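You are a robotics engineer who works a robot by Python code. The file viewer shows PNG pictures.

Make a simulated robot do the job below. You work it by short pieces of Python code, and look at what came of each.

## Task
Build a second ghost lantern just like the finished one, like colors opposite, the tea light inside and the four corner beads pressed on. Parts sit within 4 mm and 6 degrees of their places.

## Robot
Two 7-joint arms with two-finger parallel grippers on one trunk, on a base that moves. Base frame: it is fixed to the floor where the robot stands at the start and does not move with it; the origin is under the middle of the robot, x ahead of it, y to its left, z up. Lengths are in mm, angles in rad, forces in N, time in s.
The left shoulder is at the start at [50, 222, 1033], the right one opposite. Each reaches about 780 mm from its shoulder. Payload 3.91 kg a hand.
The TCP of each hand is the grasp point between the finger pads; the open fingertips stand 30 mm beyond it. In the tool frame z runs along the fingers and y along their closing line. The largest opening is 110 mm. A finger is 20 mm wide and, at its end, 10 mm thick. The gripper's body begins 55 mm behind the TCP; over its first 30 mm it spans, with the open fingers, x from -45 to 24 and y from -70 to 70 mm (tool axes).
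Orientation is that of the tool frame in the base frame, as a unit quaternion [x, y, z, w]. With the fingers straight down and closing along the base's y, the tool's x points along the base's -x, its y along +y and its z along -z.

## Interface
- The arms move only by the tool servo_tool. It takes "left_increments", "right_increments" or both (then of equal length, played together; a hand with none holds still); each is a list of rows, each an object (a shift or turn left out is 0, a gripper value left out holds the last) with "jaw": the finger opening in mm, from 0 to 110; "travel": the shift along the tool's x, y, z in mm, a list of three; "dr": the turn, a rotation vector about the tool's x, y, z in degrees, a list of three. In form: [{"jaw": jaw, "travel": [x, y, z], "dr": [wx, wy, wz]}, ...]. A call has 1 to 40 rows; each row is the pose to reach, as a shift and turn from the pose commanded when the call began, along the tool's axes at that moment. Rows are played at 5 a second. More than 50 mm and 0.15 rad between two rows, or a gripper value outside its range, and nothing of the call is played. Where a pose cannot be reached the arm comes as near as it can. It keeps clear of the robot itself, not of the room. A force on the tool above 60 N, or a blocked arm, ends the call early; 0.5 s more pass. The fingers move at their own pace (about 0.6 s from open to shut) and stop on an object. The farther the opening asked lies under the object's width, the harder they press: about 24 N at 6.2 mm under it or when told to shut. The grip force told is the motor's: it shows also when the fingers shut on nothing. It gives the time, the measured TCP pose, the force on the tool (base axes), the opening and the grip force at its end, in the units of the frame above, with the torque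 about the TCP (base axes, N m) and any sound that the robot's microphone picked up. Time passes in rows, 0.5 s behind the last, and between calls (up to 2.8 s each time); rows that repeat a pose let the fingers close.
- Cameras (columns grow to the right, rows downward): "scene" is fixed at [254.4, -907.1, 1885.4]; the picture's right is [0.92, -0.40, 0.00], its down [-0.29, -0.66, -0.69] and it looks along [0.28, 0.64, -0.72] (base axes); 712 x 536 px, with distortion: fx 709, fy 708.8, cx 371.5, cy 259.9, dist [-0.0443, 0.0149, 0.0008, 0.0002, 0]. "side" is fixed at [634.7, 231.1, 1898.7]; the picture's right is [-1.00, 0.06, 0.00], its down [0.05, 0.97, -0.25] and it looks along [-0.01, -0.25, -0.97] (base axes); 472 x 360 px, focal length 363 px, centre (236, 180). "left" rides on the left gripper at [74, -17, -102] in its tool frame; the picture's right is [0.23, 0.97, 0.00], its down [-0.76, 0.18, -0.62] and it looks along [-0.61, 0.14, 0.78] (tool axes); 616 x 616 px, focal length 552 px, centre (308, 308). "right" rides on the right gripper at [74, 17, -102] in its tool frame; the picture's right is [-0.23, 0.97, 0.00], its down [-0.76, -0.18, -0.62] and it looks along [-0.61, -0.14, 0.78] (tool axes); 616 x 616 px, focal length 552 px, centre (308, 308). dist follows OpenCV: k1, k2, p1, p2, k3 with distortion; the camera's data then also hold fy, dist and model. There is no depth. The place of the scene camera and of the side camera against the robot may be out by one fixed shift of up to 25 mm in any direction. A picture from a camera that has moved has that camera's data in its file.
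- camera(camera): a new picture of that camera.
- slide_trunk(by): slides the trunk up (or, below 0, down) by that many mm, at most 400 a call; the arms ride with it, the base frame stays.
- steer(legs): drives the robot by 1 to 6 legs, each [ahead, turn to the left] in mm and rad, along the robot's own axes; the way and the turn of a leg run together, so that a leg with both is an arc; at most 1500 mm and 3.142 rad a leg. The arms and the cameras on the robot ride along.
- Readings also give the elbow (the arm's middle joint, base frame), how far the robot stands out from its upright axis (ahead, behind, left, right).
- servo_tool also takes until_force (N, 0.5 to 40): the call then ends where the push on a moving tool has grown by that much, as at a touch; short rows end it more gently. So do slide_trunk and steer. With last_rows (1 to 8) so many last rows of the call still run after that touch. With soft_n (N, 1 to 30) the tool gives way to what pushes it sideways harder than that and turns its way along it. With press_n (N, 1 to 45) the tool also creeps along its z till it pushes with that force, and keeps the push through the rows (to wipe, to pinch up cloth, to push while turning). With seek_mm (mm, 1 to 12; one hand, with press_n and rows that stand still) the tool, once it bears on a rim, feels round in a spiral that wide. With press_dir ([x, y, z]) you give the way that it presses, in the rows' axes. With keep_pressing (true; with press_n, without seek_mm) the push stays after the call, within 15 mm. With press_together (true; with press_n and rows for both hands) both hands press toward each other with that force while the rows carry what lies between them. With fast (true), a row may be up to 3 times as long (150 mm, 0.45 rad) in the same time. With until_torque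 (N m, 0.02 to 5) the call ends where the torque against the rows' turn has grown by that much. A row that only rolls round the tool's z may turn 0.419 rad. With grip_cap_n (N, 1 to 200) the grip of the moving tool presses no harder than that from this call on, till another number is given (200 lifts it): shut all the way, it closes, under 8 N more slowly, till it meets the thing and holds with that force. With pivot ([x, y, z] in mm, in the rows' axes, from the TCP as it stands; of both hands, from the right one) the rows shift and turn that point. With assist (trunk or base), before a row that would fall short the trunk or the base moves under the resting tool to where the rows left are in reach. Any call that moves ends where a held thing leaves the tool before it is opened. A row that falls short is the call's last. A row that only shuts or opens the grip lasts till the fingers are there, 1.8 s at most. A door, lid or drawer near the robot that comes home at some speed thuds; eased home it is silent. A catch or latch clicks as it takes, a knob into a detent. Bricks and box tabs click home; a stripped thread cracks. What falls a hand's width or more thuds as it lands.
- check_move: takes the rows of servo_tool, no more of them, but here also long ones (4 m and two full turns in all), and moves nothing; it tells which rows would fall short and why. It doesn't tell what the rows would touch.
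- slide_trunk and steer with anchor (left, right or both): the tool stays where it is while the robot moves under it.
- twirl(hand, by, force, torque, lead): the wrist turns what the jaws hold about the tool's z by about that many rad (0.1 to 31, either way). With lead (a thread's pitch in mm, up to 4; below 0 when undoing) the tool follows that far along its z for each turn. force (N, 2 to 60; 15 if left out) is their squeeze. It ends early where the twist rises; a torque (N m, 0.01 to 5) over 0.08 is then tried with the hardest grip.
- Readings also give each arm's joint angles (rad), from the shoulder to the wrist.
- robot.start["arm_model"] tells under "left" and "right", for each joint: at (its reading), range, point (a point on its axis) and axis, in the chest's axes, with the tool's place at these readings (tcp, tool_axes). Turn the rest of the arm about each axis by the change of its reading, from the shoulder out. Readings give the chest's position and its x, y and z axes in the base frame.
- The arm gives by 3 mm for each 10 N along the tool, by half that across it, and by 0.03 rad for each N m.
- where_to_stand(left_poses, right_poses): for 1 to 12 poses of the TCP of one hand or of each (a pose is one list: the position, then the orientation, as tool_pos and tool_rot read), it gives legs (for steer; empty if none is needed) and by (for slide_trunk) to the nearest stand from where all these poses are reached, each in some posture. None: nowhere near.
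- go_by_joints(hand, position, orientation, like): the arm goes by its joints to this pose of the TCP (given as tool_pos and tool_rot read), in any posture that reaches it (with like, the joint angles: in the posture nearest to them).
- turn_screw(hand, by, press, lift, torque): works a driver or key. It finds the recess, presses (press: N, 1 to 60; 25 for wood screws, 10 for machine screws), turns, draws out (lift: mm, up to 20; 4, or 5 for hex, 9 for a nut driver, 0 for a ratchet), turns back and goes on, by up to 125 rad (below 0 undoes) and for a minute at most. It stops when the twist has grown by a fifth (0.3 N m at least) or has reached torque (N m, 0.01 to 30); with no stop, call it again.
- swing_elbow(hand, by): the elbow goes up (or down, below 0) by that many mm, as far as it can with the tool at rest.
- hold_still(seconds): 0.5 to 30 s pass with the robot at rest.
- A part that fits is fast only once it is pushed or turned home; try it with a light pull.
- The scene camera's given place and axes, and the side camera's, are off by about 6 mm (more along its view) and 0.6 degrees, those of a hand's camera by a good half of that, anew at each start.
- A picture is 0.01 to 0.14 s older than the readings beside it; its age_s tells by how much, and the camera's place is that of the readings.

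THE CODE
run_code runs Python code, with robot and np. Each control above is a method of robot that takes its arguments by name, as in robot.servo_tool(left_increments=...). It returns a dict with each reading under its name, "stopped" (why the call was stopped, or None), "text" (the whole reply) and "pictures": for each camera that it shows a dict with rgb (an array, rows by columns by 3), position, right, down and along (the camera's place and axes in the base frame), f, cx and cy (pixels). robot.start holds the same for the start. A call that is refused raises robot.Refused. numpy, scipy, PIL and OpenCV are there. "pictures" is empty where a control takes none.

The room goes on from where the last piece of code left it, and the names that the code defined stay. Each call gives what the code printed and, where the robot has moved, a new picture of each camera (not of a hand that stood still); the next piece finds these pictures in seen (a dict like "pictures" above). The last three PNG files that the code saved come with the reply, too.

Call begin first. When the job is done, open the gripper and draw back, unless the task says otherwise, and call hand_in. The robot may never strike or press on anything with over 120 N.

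Request:
begin()

```text
The code runs in /workdir/runs/start0.
time: 0.0
left_tool_pos: [363.3, 174.8, 1060.3]
left_tool_rot: [-0.001, 1.0, 0.0, 0.001]
left_contact_force: [0.3, 0.3, 0.6]
left_ft_torque: [-0.02, 0.01, 0.0]
left_width: 110.2
left_grip_force: 0.0
left_joint angles: [1.93, 0.754, -1.258, 1.85, -1.127, 2.011, -1.901]
left_elbow: [262.4, 415.0, 1118.2]
right_tool_pos: [436.7, -160.0, 1151.6]
right_tool_rot: [0.0, 1.0, 0.0, 0.0]
right_contact_force: [-0.6, 0.0, -0.9]
right_ft_torque: [-0.03, -0.04, 0.01]
right_width: 110.1
right_grip_force: 0.0
right_joint angles: [2.279, 0.489, -1.634, 1.25, -1.031, 2.011, -2.278]
right_elbow: [252.6, -346.3, 1206.8]
trunk travel left (down, up): [-275.0, 207.0]
robot x, y, heading: [2.0, -0.5, 0.004]
stands out: [485.0, 293.0, 480.0, 409.0]
chest position: [0.3, -0.0, 1032.9]
chest axes: [[1.0, 0.0, 0.0], [0.0, 1.0, 0.0], [0.0, 0.0, 1.0]]
at 0 s; pictures: scene, right, left, side
```

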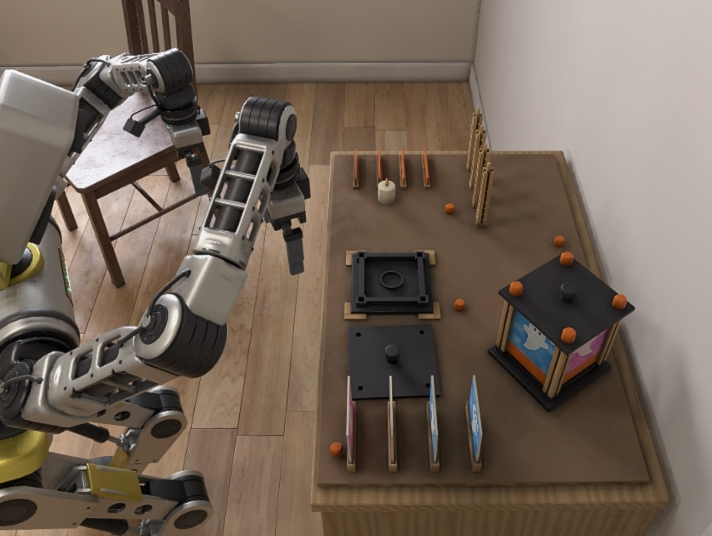

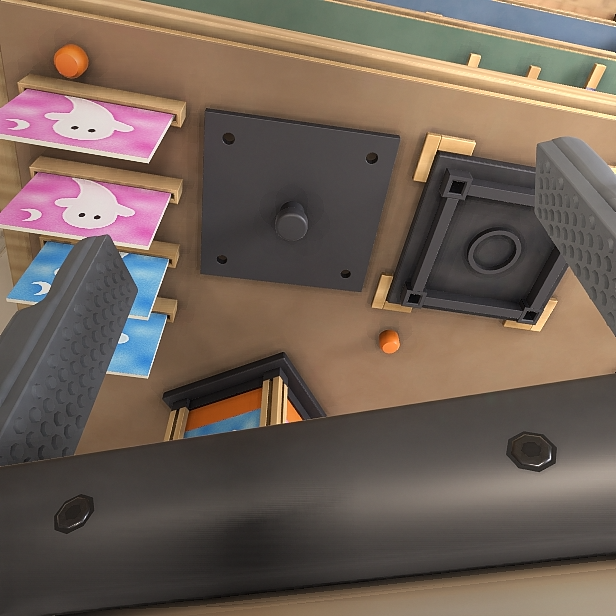

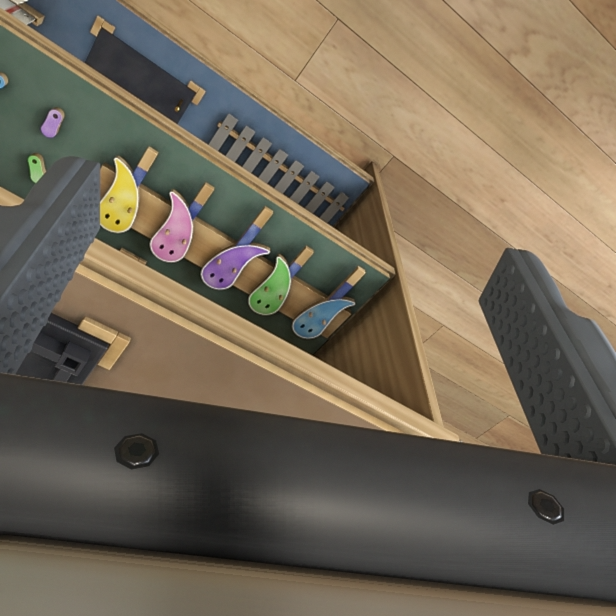

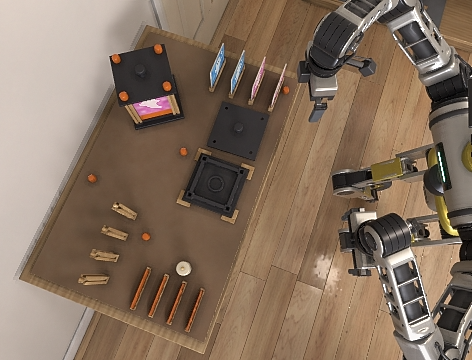

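```python
import numpy as np, cv2, json, os
from PIL import Image
print(os.getcwd())
st=robot.start
print(st.keys())
for k,v in st.items():
    if k not in('pictures','text'):
        print(k,v)
for k,p in st['pictures'].items():
    print(k,{kk:(vv if kk!='rgb' else vv.shape) for kk,vv in p.items()})
def crop(p,box,s,name):
    im=Image.fromarray(p['rgb'] if isinstance(p,dict) else p).crop(box)
    im=im.resize((int(im.width*s),int(im.height*s)),Image.LANCZOS)
    im.save(name)
crop(st['pictures']['scene'],(300,90,680,320),3,'a.png')
crop(st['pictures']['scene'],(300,240,680,510),3,'b.png')
crop(st['pictures']['side'],(10,10,310,360),3.5,'c.png')
```

```text
/workdir/runs/start0
dict_keys(['stopped', 'text', 'time', 'left_tool_pos', 'left_tool_rot', 'left_contact_force', 'left_ft_torque', 'left_width', 'left_grip_force', 'left_joint angles', 'left_elbow', 'right_tool_pos', 'right_tool_rot', 'right_contact_force', 'right_ft_torque', 'right_width', 'right_grip_force', 'right_joint angles', 'right_elbow', 'trunk travel left (down, up)', 'robot x, y, heading', 'stands out', 'chest position', 'chest axes', 'pictures', 'arm_model'])
stopped None
time 0.0
left_tool_pos [363.3, 174.8, 1060.3]
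left_tool_rot [-0.001, 1.0, 0.0, 0.001]
left_contact_force [0.3, 0.3, 0.6]
left_ft_torque [-0.02, 0.01, 0.0]
left_width 110.2
left_grip_force 0.0
left_joint angles [1.93, 0.754, -1.258, 1.85, -1.127, 2.011, -1.901]
left_elbow [262.4, 415.0, 1118.2]
right_tool_pos [436.7, -160.0, 1151.6]
right_tool_rot [0.0, 1.0, 0.0, 0.0]
right_contact_force [-0.6, 0.0, -0.9]
right_ft_torque [-0.03, -0.04, 0.01]
right_width 110.1
right_grip_force 0.0
right_joint angles [2.279, 0.489, -1.634, 1.25, -1.031, 2.011, -2.278]
right_elbow [252.6, -346.3, 1206.8]
trunk travel left (down, up) [-275.0, 207.0]
robot x, y, heading [2.0, -0.5, 0.004]
stands out [485.0, 293.0, 480.0, 409.0]
chest position [0.3, -0.0, 1032.9]
chest axes [[1.0, 0.0, 0.0], [0.0, 1.0, 0.0], [0.0, 0.0, 1.0]]
arm_model {'left': {'at': [1.93068, 0.75346, -1.25838, 1.85022, -1.12731, 2.00992, -1.90066], 'range': [[-1.15192, 2.96706], [-0.40143, 2.56563], [-2.56563, 2.56563], [0.03491, 2.51327], [-2.86234, 2.86234], [-2.00713, 2.00713], [-3.00197, 3.00197]], 'point': [[50.0, 157.8, 0.0], [50.0, 222.2, 0.0], [110.9, 283.3, 22.9], [263.1, 412.0, 86.8], [306.1, 342.4, 133.8], [363.5, 174.8, 217.3], [363.6, 174.8, 162.3]], 'axis': [[0.0, -1.0, 0.0], [-0.3522, 0.0, 0.9359], [-0.6825, -0.6842, -0.2569], [0.532, -0.2241, -0.8166], [-0.2935, 0.8558, -0.4261], [0.9457, 0.325, 0.0014], [-0.0016, 0.0005, 1.0]], 'slides': [False, False, False, False, False, False, False], 'tcp': [363.9, 174.8, 27.3], 'tool_axes': [[-1.0, -0.0011, -0.0016], [-0.0011, 1.0, -0.0005], [0.0016, -0.0005, -1.0]]}, 'right': {'at': [2.27957, 0.48887, -1.63415, 1.25018, -1.03219, 2.00992, -2.27818], 'range': [[-1.15192, 2.96706], [-0.40143, 2.56563], [-2.56563, 2.56563], [0.03491, 2.51327], [-2.86234, 2.86234], [-2.00713, 2.00713], [-3.00197, 3.00197]], 'point': [[50.0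, -157.8, 0.0], [50.0, -222.2, 0.0], [109.8, -264.2, 51.3], [257.4, -344.4, 176.2], [321.8, -295.4, 224.6], [437.0, -160.7, 307.9], [437.0, -160.7, 252.9]], 'axis': [[0.0, -1.0, 0.0], [0.6509, 0.0, -0.7591], [0.6702, -0.4697, 0.5747], [-0.6271, 0.0558, 0.777], [0.588, 0.6881, 0.4251], [-0.7602, 0.6497, 0.0], [0.0, 0.0, -1.0]], 'slides': [False, False, False, False, False, False, False], 'tcp': [437.0, -160.7, 117.9], 'tool_axes': [[-1.0, -0.0002, 0.0], [-0.0002, 1.0, 0.0], [0.0, 0.0, -1.0]]}}
scene {'position': array([ 254.4, -907.1, 1885.4]), 'right': array([ 0.9172, -0.3983,  0.    ]), 'down': array([-0.287 , -0.6608, -0.6935]), 'along': array([ 0.2763,  0.6361, -0.7204]), 'f': 709.0, 'cx': 371.5, 'cy': 259.9, 'fy': 708.8, 'dist': array([-0.0443,  0.0149,  0.0008,  0.0002,  0.    ]), 'model': 'radial', 'age_s': 0.038, 'rgb': (536, 712, 3)}
right {'position': array([ 364.8, -143.9, 1254.8]), 'right': array([2.270e-01, 9.739e-01, 5.000e-04]), 'down': array([ 0.7623, -0.178 ,  0.6223]), 'along': array([ 0.6062, -0.1408, -0.7828]), 'f': 552.1, 'cx': 308.0, 'cy': 308.0, 'age_s': 0.057, 'rgb': (616, 616, 3)}
left {'position': array([ 288.9,  158.1, 1161.5]), 'right': array([-0.229 ,  0.9734, -0.0012]), 'down': array([0.7601, 0.1796, 0.6245]), 'along': array([ 0.6081,  0.142 , -0.781 ]), 'f': 552.1, 'cx': 308.0, 'cy': 308.0, 'age_s': 0.039, 'rgb': (616, 616, 3)}
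side {'position': array([ 634.7,  231.1, 1898.7]), 'right': array([-0.9984,  0.0558,  0.    ]), 'down': array([ 0.054 ,  0.9663, -0.2518]), 'along': array([-0.0141, -0.2514, -0.9678]), 'f': 362.7, 'cx': 236.0, 'cy': 180.0, 'age_s': 0.055, 'rgb': (360, 472, 3)}
at 0 s; pictures: a.png, b.png, c.png
```

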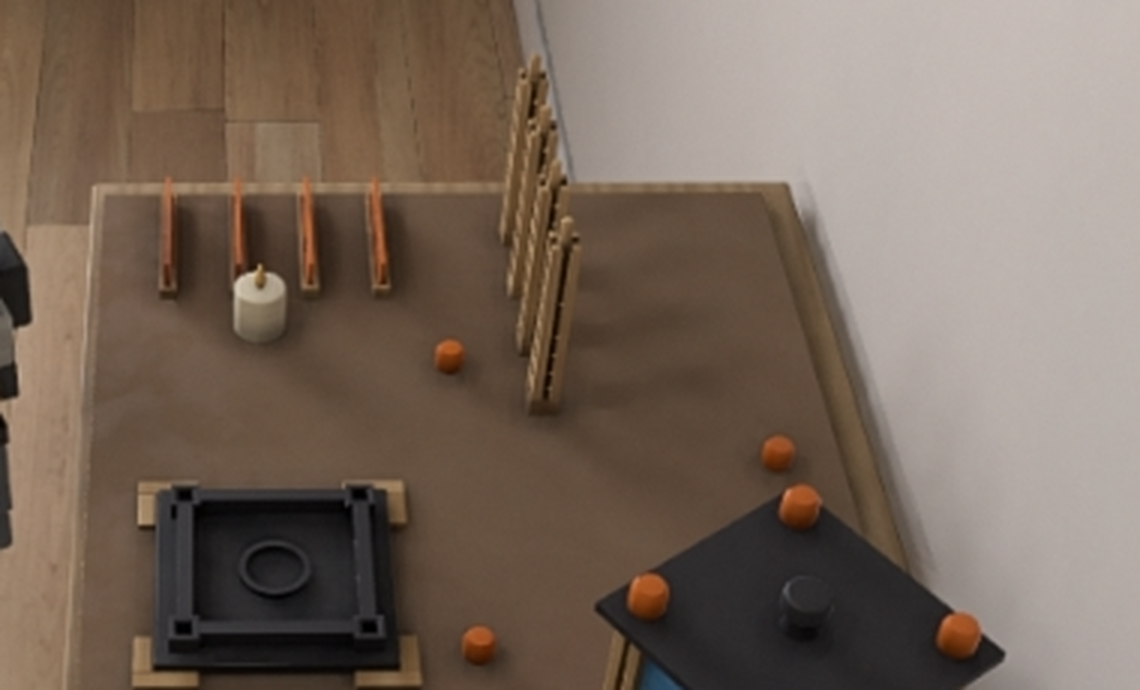

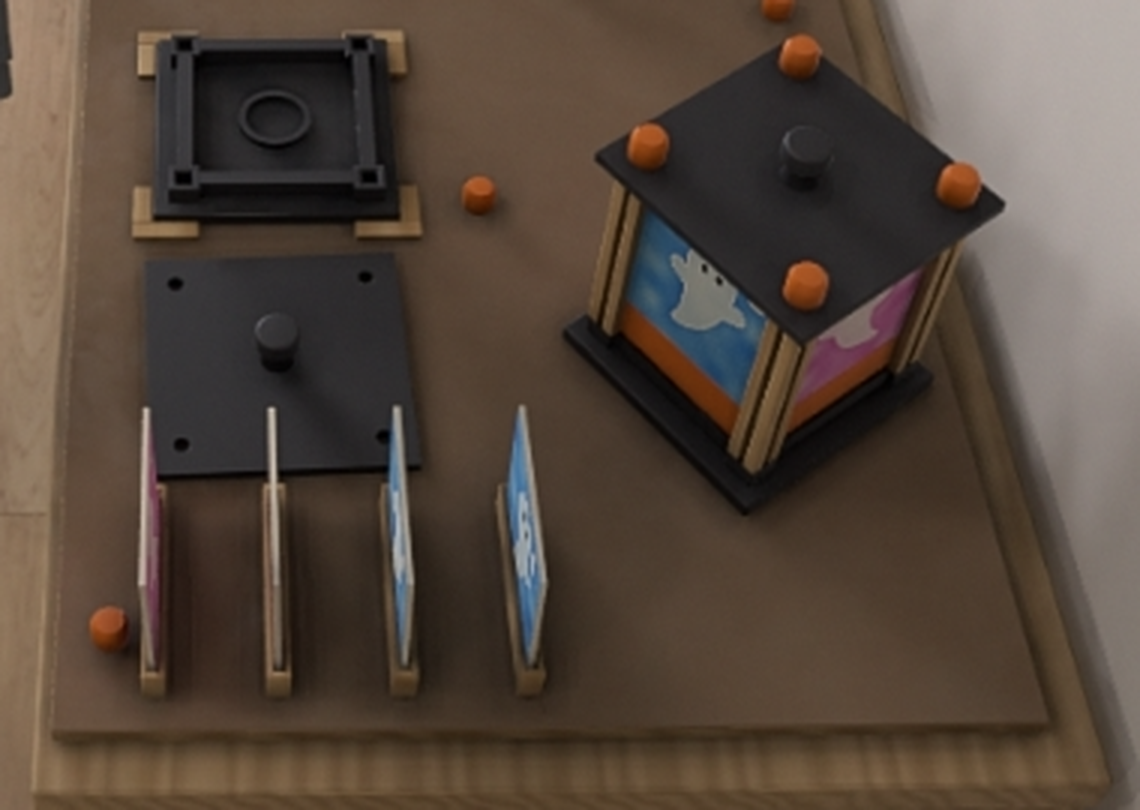

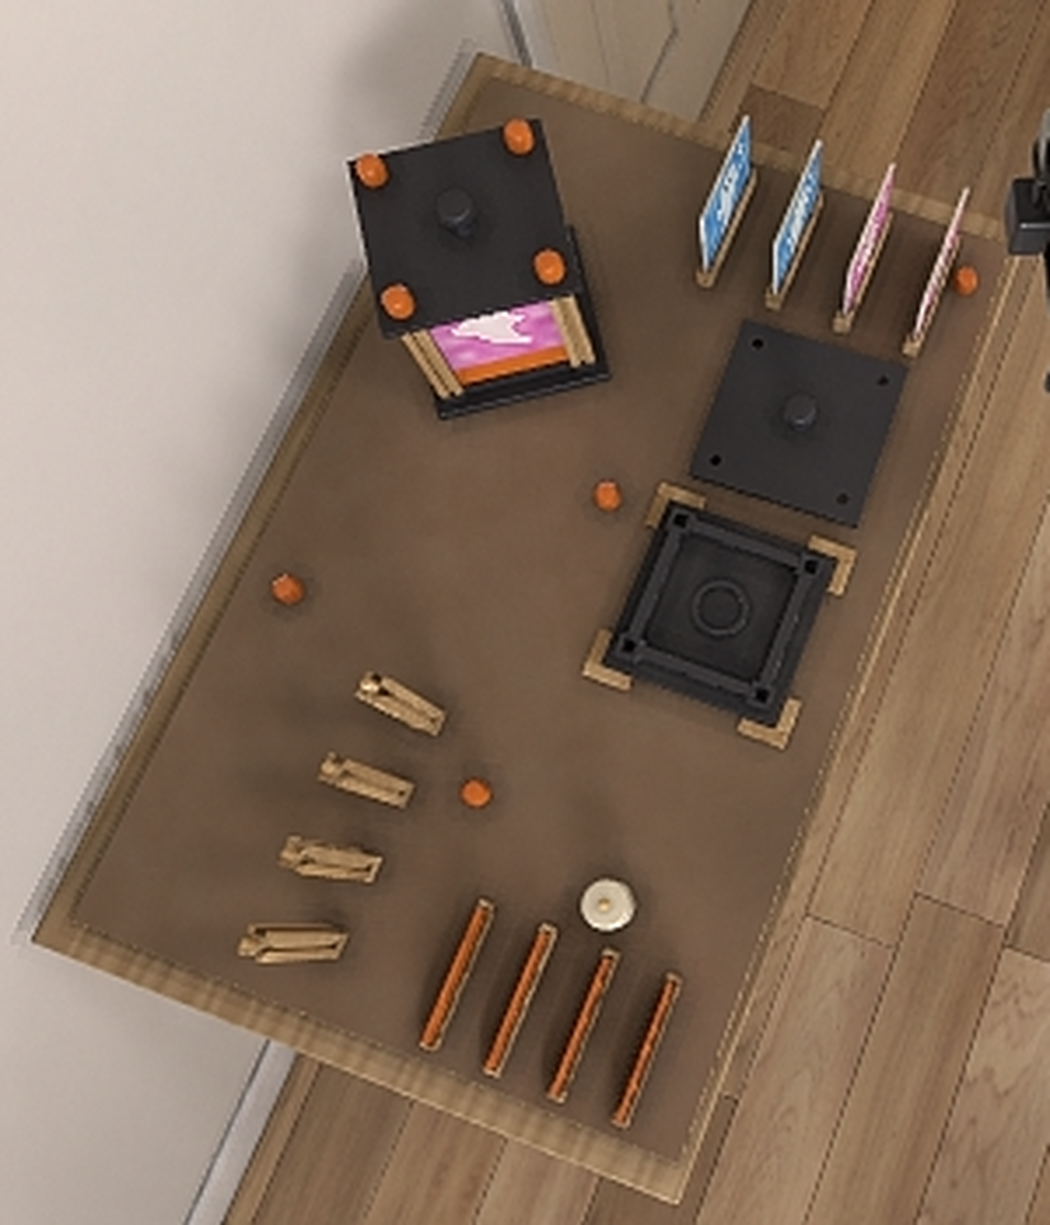

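```python
from scipy.spatial.transform import Rotation as Rot
np.set_printoptions(precision=2,suppress=True,linewidth=160)
def camR(p): 
    R=np.array([p['right'],p['down'],p['along']],float)
    U,S,Vt=np.linalg.svd(R); return U@Vt
def ray(p,uv):
    K=np.array([[p['f'],0,p['cx']],[0,p.get('fy',p['f']),p['cy']],[0,0,1]],float)
    if 'dist' in p and p['dist'] is not None:
        n=cv2.undistortPoints(np.array([[uv]],float),K,np.array(p['dist'],float))[0,0]
    else: n=[(uv[0]-K[0,2])/K[0,0],(uv[1]-K[1,2])/K[1,1]]
    d=camR(p).T@np.array([n[0],n[1],1.]); return np.array(p['position'],float),d/np.linalg.norm(d)
def proj(p,X):
    X=np.atleast_2d(np.array(X,float)); c=(X-p['position'])@camR(p).T
    x=c[:,0]/c[:,2];y=c[:,1]/c[:,2]
    if 'dist' in p and p['dist'] is not None:
        k1,k2,p1,p2,k3=p['dist'];r2=x*x+y*y;f=1+k1*r2+k2*r2**2+k3*r2**3
        x,y=x*f+2*p1*x*y+p2*(r2+2*x*x),y*f+p1*(r2+2*y*y)+2*p2*x*y
    return np.c_[p['f']*x+p['cx'],p.get('fy',p['f'])*y+p['cy']]
def onz(p,uv,z):
    o,d=ray(p,uv); return o+d*(z-o[2])/d[2]
def tri(obs):
    A=np.zeros((3,3));b=np.zeros(3);rs=[]
    for p,uv in obs:
        o,d=ray(p,uv);M=np.eye(3)-np.outer(d,d);A+=M;b+=M@o;rs.append((o,M))
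    X=np.linalg.solve(A,b)
    return X,np.array([np.linalg.norm(M@(X-o)) for o,M in rs])
P=st['pictures'];sc,sd,rc=P['scene'],P['side'],P['right']
def a2(u,v):return (300+u/3,90+v/3)
def b2(u,v):return (300+u/3,240+v/3)
def c2(u,v):return (10+u/3.5,10+v/3.5)
for n,o in {
 'lidhole1':[(sc,b2(175,283)),(sd,c2(843,498)),(rc,(372,158))],
 'lidhole2':[(sc,b2(365,276)),(sd,c2(715,460)),(rc,(346,273))],
 'lidhole3':[(sc,b2(181,444)),(sd,c2(882,380)),(rc,(229,138))],
 'lidhole4':[(sc,b2(383,436)),(sd,c2(757,343)),(rc,(222,259))],
 'sock nearR':[(sc,b2(184,177)),(sd,c2(810,566)),(rc,(457,187))],
 'sock farR':[(sc,b2(369,176)),(sd,c2(680,520)),(rc,(414,299))],
 'sock nearL':[(sc,b2(185,45)),(sd,c2(762,694))],
 'sock farL':[(sc,b2(359,44)),(sd,c2(629,646))],
 'bead1':[(sc,b2(108,628)),(sd,c2(965,280)),(rc,(71,61))],
 'bead2':[(sc,b2(478,195)),(sd,c2(607,495)),(rc,(389,341))],
 'bead3':[(sc,a2(449,356)),(sd,c2(476,792))],
 'bead4':[(sc,a2(778,453)),(sd,c2(287,589))],
 'tea':[(sc,a2(260,290)),(sd,c2(606,905))],
 'post1top':[(sc,a2(567,220)),(sd,c2(368,685))],
 'post4top':[(sc,a2(535,60)),(sd,c2(245,945))],
 'fin knob':[(sc,b2(806,146)),(sd,c2(454,205))],
 'fin bead':[(sc,b2(648,146)),(sd,c2(549,267))],
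 'panel top':[(sc,b2(521,406)),(sd,c2(699,222))],
 'panel top':[(sc,b2(546,582)),(sd,c2(746,118))],
 }.items():
    print(n,*tri(o))
crop(rc,(0,30,616,430),2,'a.png')
```

```text
lidhole1 [ 563.82 -135.21  816.4 ] [1.7  4.05 2.92]
lidhole2 [ 676.88 -177.95  814.39] [2.48 4.67 4.05]
lidhole3 [ 520.49 -247.22  815.7 ] [1.37 4.24 3.18]
lidhole4 [ 633.24 -290.69  814.97] [2.12 4.8  3.87]
sock nearR [597.95 -69.49 832.53] [2.1  3.56 2.86]
sock farR [ 709.25 -117.32  832.09] [2.85 4.39 3.64]
sock nearL [646.43  40.84 834.97] [2.34 2.34]
sock farL [757.41  -6.67 835.75] [2.98 2.98]
bead1 [ 435.88 -343.49  817.54] [1.18 3.73 2.7 ]
bead2 [ 774.59 -148.98  815.67] [3.34 5.36 4.63]
bead3 [890.39 108.85 821.18] [3.42 3.42]
bead4 [1056.92  -77.26  822.73] [3. 3.]
tea [779.59 208.   845.44] [3.23 3.23]
post1top [931.67  44.89 983.32] [2.48 2.48]
post4top [1011.05  224.46  980.23] [4.48 4.48]
fin knob [ 864.51 -326.92 1013.38] [3.32 3.32]
fin bead [ 794.55 -279.62  995.42] [2.68 2.68]
panel top [ 634.66 -461.    917.54] [1.29 1.29]
at 0 s; pictures: a.png
```

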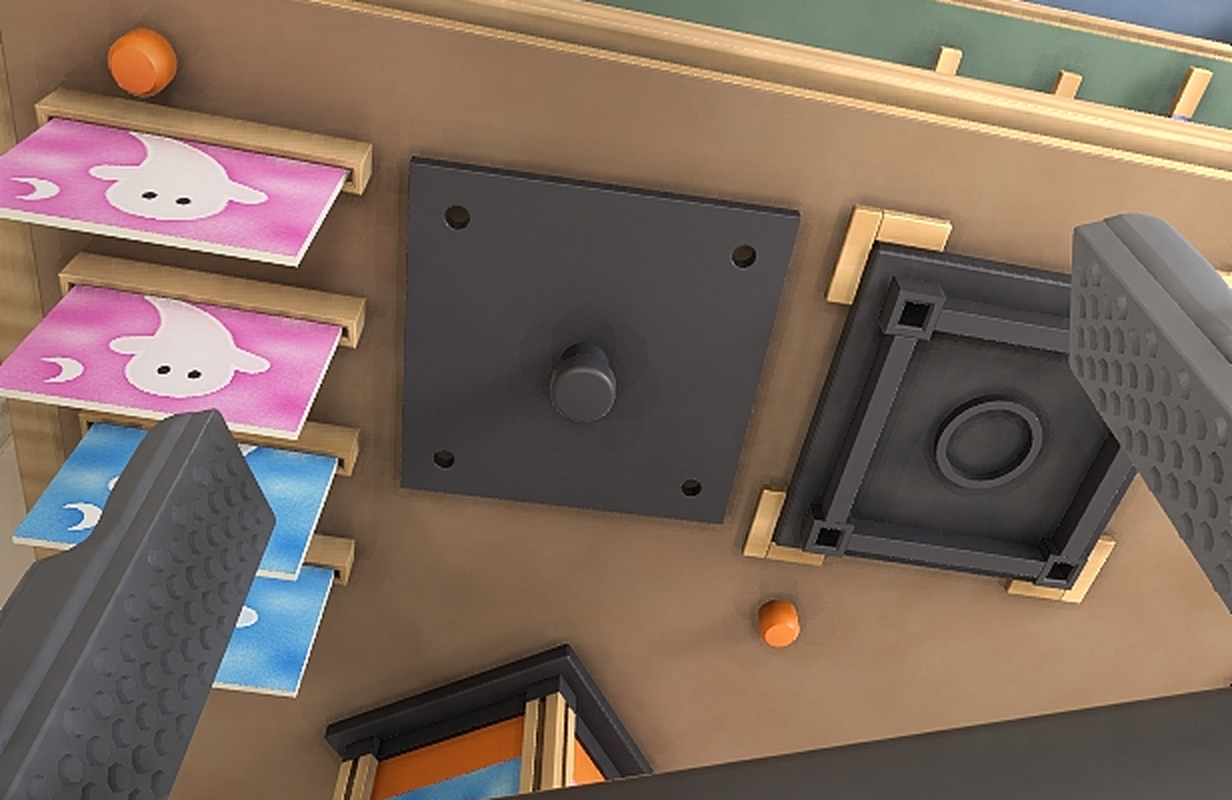

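```python
crop(sc,(0,0,356,536),2.2,'a.png')
crop(sd,(280,0,472,360),3.5,'b.png')
for n,uv in {'chairleg':(118,285),'chairleg2':(72,228),'chair3':(205,215),'wheelR':(192,530),'wheelL':(165,455)}.items():
    print(n,onz(sc,uv,0))
print('table edge',onz(sc,(331,152),806),onz(sc,(311,503),806),onz(sc,(563,152),806),onz(sc,(670,500),806))
print('table edge',onz(sd,c2(680,1202),806),onz(sd,c2(1020,235),806),onz(sd,c2(32,942),806),onz(sd,c2(478,52),806))
print('wheel side',onz(sd,(332,185),100),onz(sd,(340,220),100))
```

```text
chairleg [  93.09 1005.73    0.  ]
chairleg2 [ -22.67 1380.47    0.  ]
chair3 [ 473.24 1244.78    0.  ]
wheelR [124.23  17.72   0.  ]
wheelL [105.39 270.49   0.  ]
table edge [724.23 426.86 806.  ] [ 365.48 -409.11  806.  ] [1254.06  198.3   806.  ] [ 895.06 -636.28  806.  ]
table edge [734.16 437.71 806.  ] [ 379.31 -397.13  806.  ] [1264.68  209.35  806.  ] [ 900.23 -630.87  806.  ]
wheel side [ 120.6  -182.45  100.  ] [102.77  -1.67 100.  ]
at 0 s; pictures: a.png, b.png
```

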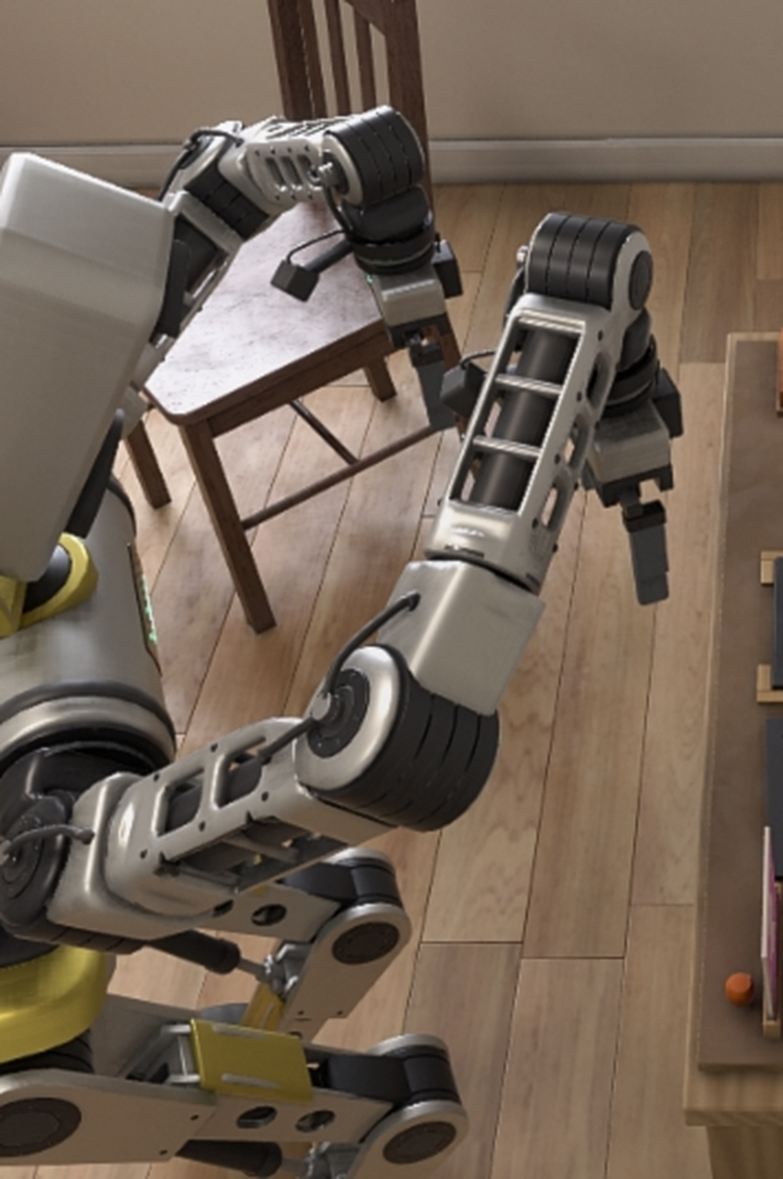

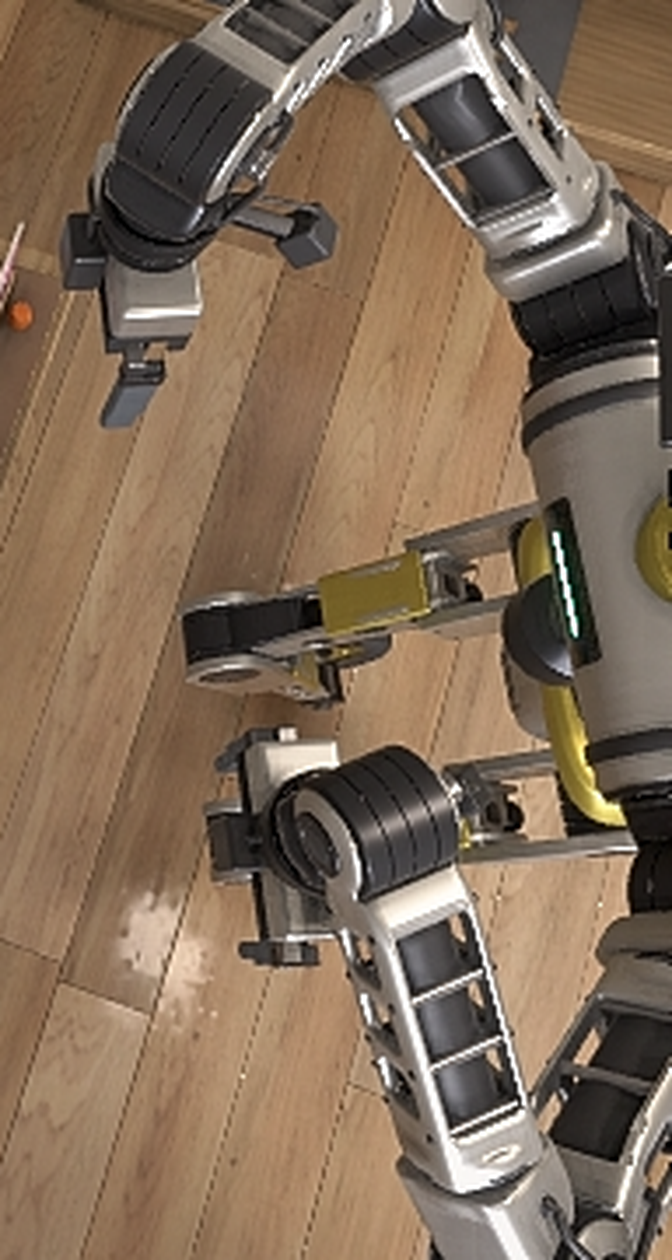

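```python
print(tri([(sc,(205,500)),(sd,(333,183))]))
print(tri([(sc,(210,510)),(sd,(333,186))]))
AM=st['arm_model']
def fk(h,q,full=False):
    m=AM[h];R=np.eye(3);t=np.zeros(3);pts=[];axs=[]
    for i in range(7):
        a=np.array(m['axis'][i]);a=a/np.linalg.norm(a);p=np.array(m['point'][i])
        pts.append(R@p+t);axs.append(R@a)
        Ri=Rot.from_rotvec(a*(q[i]-m['at'][i])).as_matrix()
        t=t+R@(p-Ri@p);R=R@Ri
    tcp=R@np.array(m['tcp'])+t;Rt=R@np.array(m['tool_axes']).T
    return (tcp,Rt,np.array(pts),np.array(axs)) if full else (tcp,Rt)
for h in('left','right'):
    p=np.array(AM[h]['point']);print(np.linalg.norm(p[3]-p[1]),np.linalg.norm(p[5]-p[3]),np.linalg.norm(p[5]-AM[h]['tcp']))
    print(fk(h,np.zeros(7),True))
r=robot.check_move(right_increments=[{'travel':[-100,0,100]}]);print(r['text'])
```

```text
(array([ 197.16, -122.17,  396.13]), array([2.77, 2.77]))
(array([ 192.57, -121.81,  348.75]), array([4.78, 4.78]))
298.27820905993116 288.7459956432296 190.00042105216505
(array([  50.07,  222.39, -775.67]), array([[-1.,  0.,  0.],
       [ 0.,  1.,  0.],
       [-0.,  0., -1.]]), array([[  50.  ,  157.8 ,    0.  ],
       [  50.  ,  222.2 ,    0.  ],
       [  49.99,  222.25,  -89.25],
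       [  70.  ,  222.31, -297.61],
       [  50.  ,  222.22, -389.82],
       [  49.95,  222.31, -585.66],
       [  49.98,  222.3 , -640.67]]), array([[ 0., -1.,  0.],
       [ 1.,  0.,  0.],
       [-0., -0.,  1.],
       [-0., -1., -0.],
       [-0., -0.,  1.],
       [-0., -1., -0.],
       [-0., -0.,  1.]]))
298.31868865359405 288.69835468876505 189.99999999999997
(array([  50.11, -222.16, -775.65]), array([[-1.,  0., -0.],
       [ 0.,  1.,  0.],
       [ 0.,  0., -1.]]), array([[  50.  , -157.8 ,    0.  ],
       [  50.  , -222.2 ,    0.  ],
       [  50.02, -222.28,  -89.28],
       [  70.08, -222.3 , -297.65],
       [  50.16, -222.25, -389.81],
       [  50.11, -222.17, -585.65],
       [  50.11, -222.17, -640.65]]), array([[ 0., -1.,  0.],
       [-1.,  0., -0.],
       [ 0., -0., -1.],
       [-0., -1.,  0.],
       [ 0.,  0., -1.],
       [-0., -1., -0.],
       [-0.,  0., -1.]]))
every row is in reach
at 0 s; pictures: scene, side
```

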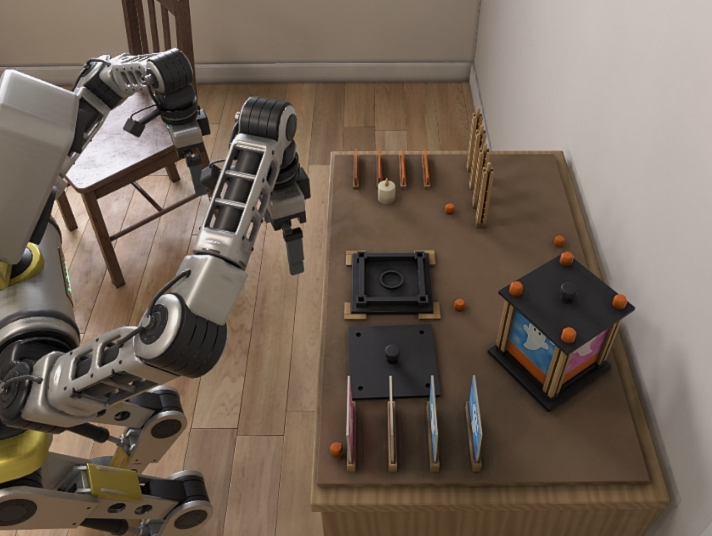

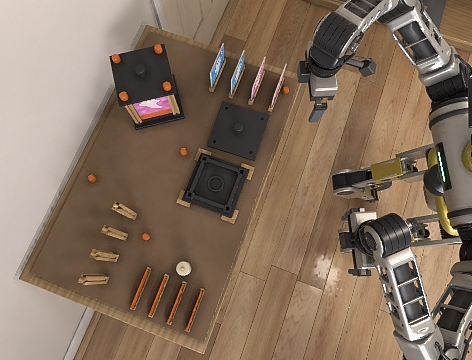

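```python
LAST=st
def show(r,keys=None):
    for k in (keys or ['stopped','time','left_tool_pos','left_tool_rot','right_tool_pos','right_tool_rot','robot x, y, heading','stands out','chest position','trunk travel left (down, up)']):
        print(k,r.get(k))
r=robot.slide_trunk(by=150);print(r['text'])
r=robot.steer(legs=[[0,0.775],[283,0],[0,-1.18]]);print(r['text']);LAST=r
```

```text
time: 2.4
left_tool_pos: [363.1, 174.7, 1210.3]
left_tool_rot: [-0.001, 1.0, 0.0, 0.001]
left_contact_force: [-0.3, 0.6, 0.9]
left_ft_torque: [-0.02, -0.02, -0.02]
left_width: 110.2
left_grip_force: 0.1
left_joint angles: [1.932, 0.752, -1.258, 1.848, -1.127, 2.012, -1.901]
left_elbow: [262.9, 410.6, 1272.0]
right_tool_pos: [437.5, -160.9, 1299.8]
right_tool_rot: [0.0, 1.0, 0.0, 0.0]
right_contact_force: [0.0, 0.2, -0.4]
right_ft_torque: [0.01, 0.02, 0.01]
right_width: 110.1
right_grip_force: 0.1
right_joint angles: [2.279, 0.487, -1.63, 1.246, -1.033, 2.014, -2.278]
right_elbow: [257.4, -346.4, 1358.1]
trunk travel left (down, up): [-425.0, 57.0]
robot x, y, heading: [2.0, -0.5, 0.004]
stands out: [485.0, 293.0, 480.0, 408.0]
chest position: [0.1, -0.4, 1180.4]
chest axes: [[1.0, 0.0, -0.0001], [0.0, 1.0, 0.0], [0.0001, 0.0, 1.0]]
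time: 9.3
left_tool_pos: [608.6, 203.6, 1210.0]
left_tool_rot: [0.208, 0.978, 0.0, 0.001]
left_contact_force: [0.0, 0.0, 0.0]
left_ft_torque: [-0.01, -0.01, 0.02]
left_width: 110.2
left_grip_force: 0.0
left_joint angles: [1.932, 0.75, -1.257, 1.845, -1.127, 2.014, -1.901]
left_elbow: [607.9, 460.4, 1265.6]
right_tool_pos: [537.4, -133.5, 1301.3]
right_tool_rot: [0.208, 0.978, 0.0, 0.0]
right_contact_force: [0.0, 0.1, 0.0]
right_ft_torque: [0.02, 0.02, 0.01]
right_width: 110.1
right_grip_force: 0.1
right_joint angles: [2.278, 0.489, -1.628, 1.248, -1.035, 2.016, -2.278]
right_elbow: [299.3, -225.9, 1357.8]
trunk travel left (down, up): [-424.0, 59.0]
robot x, y, heading: [208.9, 193.8, -0.424]
stands out: [485.0, 293.0, 479.0, 409.0]
chest position: [204.6, 191.8, 1182.0]
chest axes: [[0.9128, -0.4084, 0.0], [0.4084, 0.9128, -0.0002], [0.0001, 0.0002, 1.0]]
at 9 s; pictures: scene, right, left, side
```

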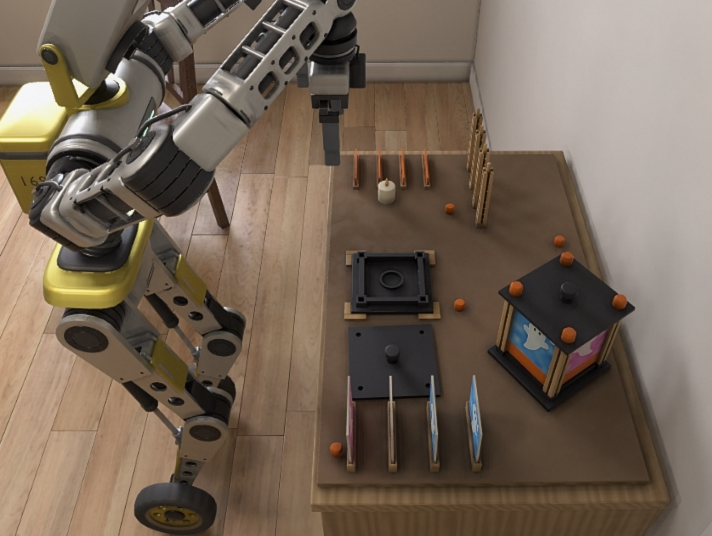

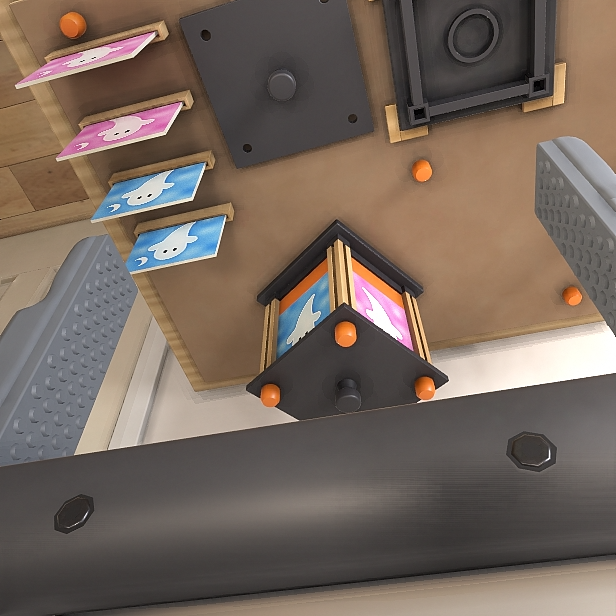

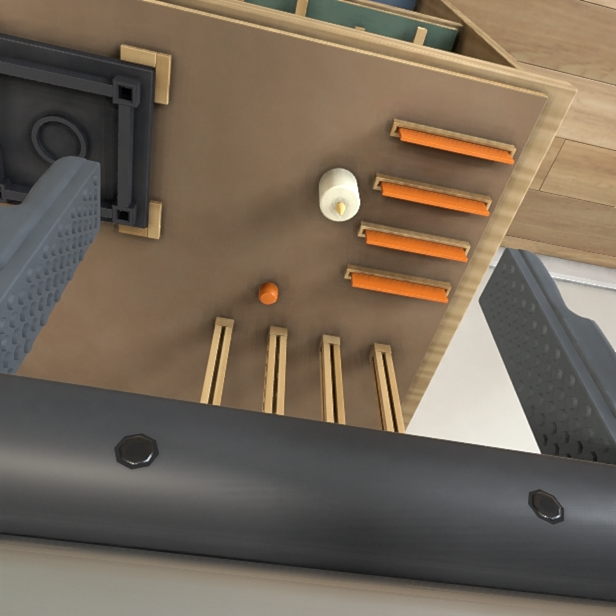

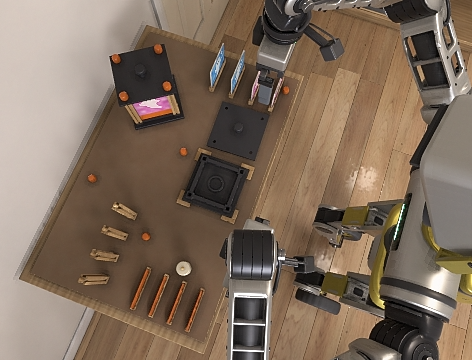

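```python
import pickle
TH=-0.408; T0=np.array([678.,-38.,0.]); RT=Rot.from_euler('z',TH).as_matrix()
def toT(p): return (np.array(p,float)-T0)@RT
def toB(p): return np.array(p,float)@RT.T+T0
def picT(p):
    q=dict(p);q['position']=toT(p['position'])
    for k in('right','down','along'):q[k]=np.array(p[k])@RT
    return q
def meas(h,r=None):
    r=r or LAST
    return toT(r[h+'_tool_pos']),RT.T@Rot.from_quat(r[h+'_tool_rot']).as_matrix()
def relcam(h,r,p):
    pos,R=meas(h,r);q=picT(p)
    return (q['position']-pos)@R, camR(q)@R
for h in('left','right'):
    print(h,*relcam(h,st,st['pictures'][h]))
    print(h,*relcam(h,LAST,seen[h]))
r=robot.steer(legs=[[130,0.012]]);LAST=r;print(r['text']);print(r['pictures'].keys())
for h in('left','right'):
    r=robot.camera(camera=h);print(r.keys());print(r['text'])
    print(h,*relcam(h,LAST,r['pictures'][h]))
print(toT(LAST['chest position']))
```

```text
left [  74.23  -16.55 -101.35] [[ 0.23  0.97  0.  ]
 [-0.76  0.18 -0.62]
 [-0.61  0.14  0.78]]
left [  75.85  -17.97 -103.66] [[ 0.23  0.97  0.  ]
 [-0.76  0.18 -0.62]
 [-0.61  0.14  0.78]]
right [  71.9   16.1 -103.2] [[-0.23  0.97 -0.  ]
 [-0.76 -0.18 -0.62]
 [-0.61 -0.14  0.78]]
right [  72.72   16.54 -102.1 ] [[-0.23  0.97 -0.  ]
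 [-0.76 -0.18 -0.62]
 [-0.61 -0.14  0.78]]
time: 14.7
left_tool_pos: [704.8, 165.4, 1210.7]
left_tool_rot: [0.202, 0.979, -0.001, 0.001]
left_contact_force: [-0.5, 0.0, -0.4]
left_ft_torque: [-0.02, 0.0, 0.02]
left_width: 110.2
left_grip_force: 0.1
left_joint angles: [1.932, 0.75, -1.257, 1.845, -1.127, 2.014, -1.901]
left_elbow: [706.0, 422.5, 1271.3]
right_tool_pos: [638.6, -172.9, 1301.0]
right_tool_rot: [0.203, 0.979, 0.0, 0.0]
right_contact_force: [-0.1, -0.5, 0.3]
right_ft_torque: [0.0, 0.01, 0.01]
right_width: 110.1
right_grip_force: 0.0
right_joint angles: [2.278, 0.489, -1.628, 1.248, -1.035, 2.016, -2.278]
right_elbow: [400.6, -271.4, 1358.0]
trunk travel left (down, up): [-424.0, 59.0]
robot x, y, heading: [302.5, 148.7, -0.405]
stands out: [485.0, 293.0, 479.0, 409.0]
chest position: [300.5, 149.0, 1181.3]
chest axes: [[0.9181, -0.3963, 0.0], [0.3963, 0.9181, 0.0], [0.0, 0.0, 1.0]]
stops so far: 1
stopped in leg 1: the robot was blocked (the scanner: something stands in the base's way); the commanded pose is now the measured one
dict_keys([])
dict_keys(['stopped', 'text', 'taken', 'pictures'])
taken
left [  76.19  -17.86 -102.65] [[ 0.23  0.97 -0.  ]
 [-0.76  0.18 -0.62]
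 [-0.61  0.14  0.78]]
dict_keys(['stopped', 'text', 'taken', 'pictures'])
taken
right [  75.02   17.19 -102.7 ] [[-0.22  0.97 -0.  ]
 [-0.76 -0.18 -0.62]
 [-0.61 -0.14  0.78]]
[-420.71   21.87 1181.3 ]
at 15 s; pictures: scene, right, left, side
```

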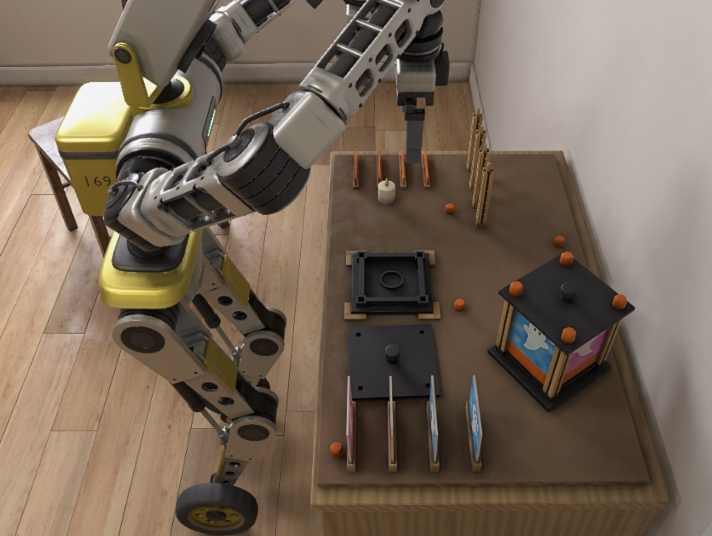

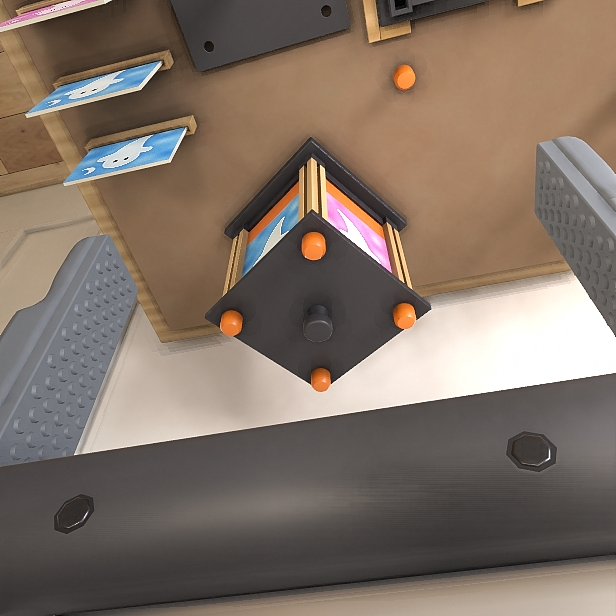

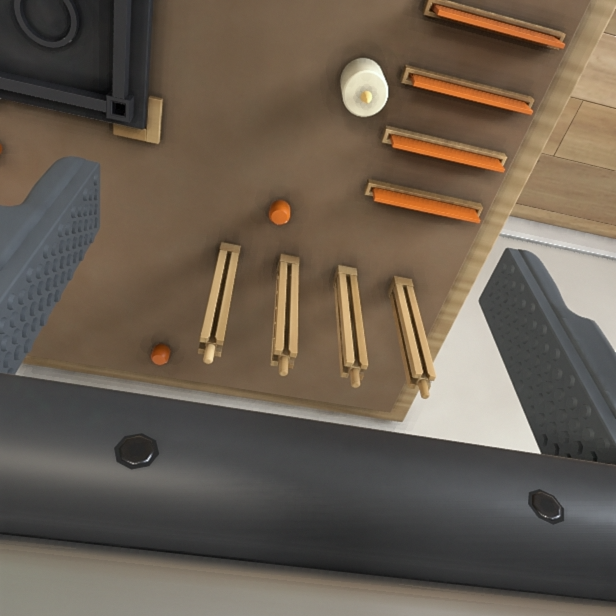

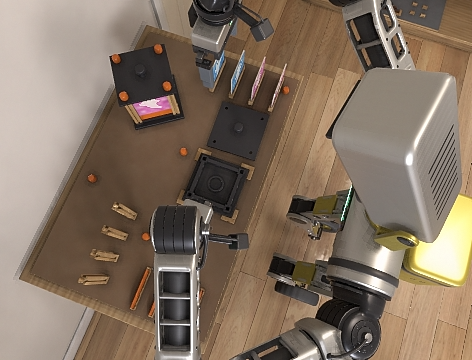

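```python
from scipy.spatial.transform import Slerp
R0=np.diag([-1.,1,-1])
def ori(yaw=0,pitch=0,roll=0):
    return Rot.from_euler('z',yaw,degrees=True).as_matrix()@Rot.from_euler('y',-pitch,degrees=True).as_matrix()@R0@Rot.from_euler('z',roll,degrees=True).as_matrix()
CMD={h:meas(h) for h in('left','right')}
JAW={'left':110,'right':110}
LOG=[]
def resync(h=None):
    for k in ([h] if h else('left','right')):CMD[k]=meas(k)
def rowof(h,p,R,jaw=None):
    p0,Rc=CMD[h]
    d={'travel':[float(x) for x in (np.array(p,float)-p0)@Rc],'dr':[float(x) for x in np.degrees(Rot.from_matrix(Rc.T@R).as_rotvec())]}
    if jaw is not None:d['jaw']=float(jaw)
    return d
def interp(p0,Ra,p1,Rb,step=35,astep=0.12,ease=True):
    p0=np.array(p0,float);p1=np.array(p1,float)
    rv=Rot.from_matrix(Ra.T@Rb).as_rotvec()
    n=max(np.linalg.norm(p1-p0)/step,np.linalg.norm(rv)/astep)
    N=max(1,int(np.ceil(n-1e-9)))
    if ease and N>=3:
        w=np.r_[0.5,np.ones(N-1),0.5]; s=np.cumsum(w)/w.sum()
    else: s=np.arange(1,N+1)/N
    return [(p0+(p1-p0)*t,Ra@Rot.from_rotvec(rv*t).as_matrix()) for t in s]
# obstacles: name -> (centre xy, half xy, ztop, yaw deg)
ZT=808.
OBS={'table':((150,30),(300,470),ZT,0),'fin':((284,-193),(80,80),1022,45),'posts':((200,275),(14,115),986,0),
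     'panels':((5,-350),(95,60),920,0),'strips':((30,375),(95,60),845,0),'tea':((0,266),(20,20),862,0),
     'lid':((-5,-192),(14,14),850,0),'base':((0,0),(78,78),836,0),'wall':((700,0),(230,1500),2500,0)}
def boxpts(x,y,z,s=10):
    g=[np.linspace(a,b,max(2,int(np.ceil((b-a)/s))+1)) for a,b in(x,y,z)]
    return np.stack(np.meshgrid(*g,indexing='ij'),-1).reshape(-1,3)
def handpts(h,jaw):
    sy=-17 if h=='left' else 17
    j=jaw/2
    return np.vstack([boxpts((-10,10),(j,j+10),(0,30),5),boxpts((-10,10),(-j-10,-j),(0,30),5),
      boxpts((-11,11),(j,j+16),(-55,0),8),boxpts((-11,11),(-j-16,-j),(-55,0),8),
      boxpts((-45,24),(-70,70),(-85,-55)),boxpts((-62,40),(-62,62),(-140,-85),14),boxpts((-50,50),(-50,50),(-240,-140),20),
      boxpts((52,100),(sy-22,sy+22),(-128,-82),12)])
def clear(h,p,R,jaw=None,skip=()):
    X=handpts(h,JAW[h] if jaw is None else jaw)@R.T+p;best=(1e9,None)
    for n,(c,hf,zt,yw) in OBS.items():
        if n in skip:continue
        a=np.radians(yw);d=X[:,:2]-c;d=np.abs(np.c_[d[:,0]*np.cos(a)+d[:,1]*np.sin(a),-d[:,0]*np.sin(a)+d[:,1]*np.cos(a)])-hf
        e=np.c_[d,X[:,2]-zt];dist=np.where((e<0).all(1),e.max(1),np.linalg.norm(np.maximum(e,0),axis=1)).min()
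        if dist<best[0]:best=(round(float(dist),1),n)
    return best
def play(h,poses,jaw=None,quiet=False,**kw):
    global LAST
    rows=[rowof(h,p,R,(jaw[i] if isinstance(jaw,(list,tuple)) else jaw)) for i,(p,R) in enumerate(poses)]
    r=robot.servo_tool(**{h+'_increments':rows},**kw);LAST=r
    if jaw is not None:JAW[h]=jaw[-1] if isinstance(jaw,(list,tuple)) else jaw
    special=any(k in kw for k in('press_n','soft_n','seek_mm','assist'))
    if r['stopped'] or special or 'commanded pose is now' in r['text']: 
        resync(h)
    else: CMD[h]=(np.array(poses[-1][0],float),poses[-1][1])
    extra=[l for l in r['text'].split('\n') if not l.startswith(('time','left_','right_','trunk travel','robot x','stands out','chest ','stops so far'))]
    if extra or r['stopped']:print('  !!',r['stopped'],'|',extra)
    LOG.append((h,CMD[h],{k:v for k,v in r.items() if k!='pictures'}))
    return r
def stat(h):
    p,R=meas(h);c=CMD[h]
    print(h,'t',LAST['time'],'pos',p,'err',p-c[0],'rerr deg',np.degrees(Rot.from_matrix(R@c[1].T).as_rotvec()),'F',np.array(LAST[h+'_contact_force'])@RT,'w',LAST[h+'_width'],'g',LAST[h+'_grip_force'],'q',np.array(LAST[h+'_joint angles']),'elb',toT(LAST[h+'_elbow']).round())
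def check(h,way):
    r=robot.check_move(**{h+'_increments':[rowof(h,p,R) for p,R in way]});return r['text']
def go(h,*way,jaw=None,step=35,astep=0.12,margin=8,skip=(),chk=True,hold=0,**kw):
    poses=[];p0,Ra=CMD[h];W=[]
    for w in way:
        p,R=(w if isinstance(w,tuple) and len(w)==2 else (w,None))
        p=p0 if p is None else np.array(p,float);R=Ra if R is None else R
        poses+=interp(p0,Ra,p,R,step,astep);p0,Ra=p,R;W.append((p,R))
    if margin is not None:
        c=min((clear(h,p,R,jaw,skip) for p,R in poses),key=lambda x:x[0])
        if c[0]<margin:raise RuntimeError('clearance %s'%(c,))
    if chk:
        k=max(1,int(np.ceil(len(poses)/38)));sub=poses[k-1::k]+[poses[-1]]
        t=check(h,sub)
        if 'every row is in reach' not in t:raise RuntimeError(t)
    poses+=[poses[-1]]*hold
    while poses:
        r=play(h,poses[:40],jaw,**kw);poses=poses[40:]
        if r['stopped']:break
    return r
PICS=[]
def snap(h,name=None):
    p=picT(robot.camera(camera=h)['pictures'][h]);p['h']=h
    if h in CMD:p['tool']=meas(h);p['cmd']=CMD[h];p['q']=LAST[h+'_joint angles'];p['w']=LAST[h+'_width']
    p['id']=len(PICS);PICS.append(p)
    if name:Image.fromarray(p['rgb']).save(name)
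    return p
CAMP={'left':np.array([74,-17,-102.]),'right':np.array([74,17,-102.])}
CAMR={h:relcam(h,st,st['pictures'][h])[1] for h in('left','right')}
def lookpose(h,X,R,d,uv=(308,210)):
    v=np.array([(uv[0]-308)/552.1,(uv[1]-308)/552.1,1]);v/=np.linalg.norm(v)
    return (np.array(X,float)-R@(CAMP[h]+d*CAMR[h].T@v),R)
for h in CMD:stat(h)
w=lookpose('left',(200,270,900),ori(0,25),330);print(w[0],clear('left',*w))
w2=lookpose('right',(0,0,830),ori(0,-10),290);print(w2[0],clear('right',*w2))
go('left',w);stat('left');p=snap('left')
go('right',w2);stat('right');p2=snap('right')
crop(p,(100,0,520,420),2.5,'a.png');crop(p2,(100,0,520,420),2.5,'b.png')
```

```text
left t 14.7 pos [ -56.1   197.34 1210.7 ] err [0. 0. 0.] rerr deg [0. 0. 0.] F [-0.46 -0.2  -0.4 ] w 110.2 g 0.1 q [ 1.93  0.75 -1.26  1.84 -1.13  2.01 -1.9 ] elb [-157.  434. 1271.]
right t 14.7 pos [  17.36 -139.46 1301.  ] err [0. 0. 0.] rerr deg [0. 0. 0.] F [ 0.11 -0.5   0.3 ] w 110.1 g 0.0 q [ 2.28  0.49 -1.63  1.25 -1.03  2.02 -2.28] elb [-162. -324. 1358.]
[  48.69  251.51 1036.98] (118.9, 'posts')
[-32.95  14.19 991.22] (123.9, 'base')
  !! None | ["left joints allow a turn about the tool's z of: [0.873, -5.411]"]
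left t 16.5 pos [  46.5   251.06 1035.8 ] err [-2.18 -0.45 -1.18] rerr deg [0.19 0.15 0.02] F [ 0.4   0.83 -0.7 ] w 110.2 g 0.0 q [ 1.66  1.02 -1.58  2.05 -1.88  1.39 -2.08] elb [-197.  488. 1198.]
  !! None | ["right joints allow a turn about the tool's z of: [5.411, -1.222]"]
right t 19.2 pos [-35.52  16.13 990.  ] err [-2.57  1.94 -1.22] rerr deg [ 0.08 -0.15  0.1 ] F [-0.06 -0.35  0.2 ] w 110.1 g 0.1 q [ 1.86  0.23 -1.93  1.65 -1.13  1.31 -1.85] elb [ -86. -247. 1258.]
at 19 s; pictures: scene, right, left, side, a.png, b.png
```

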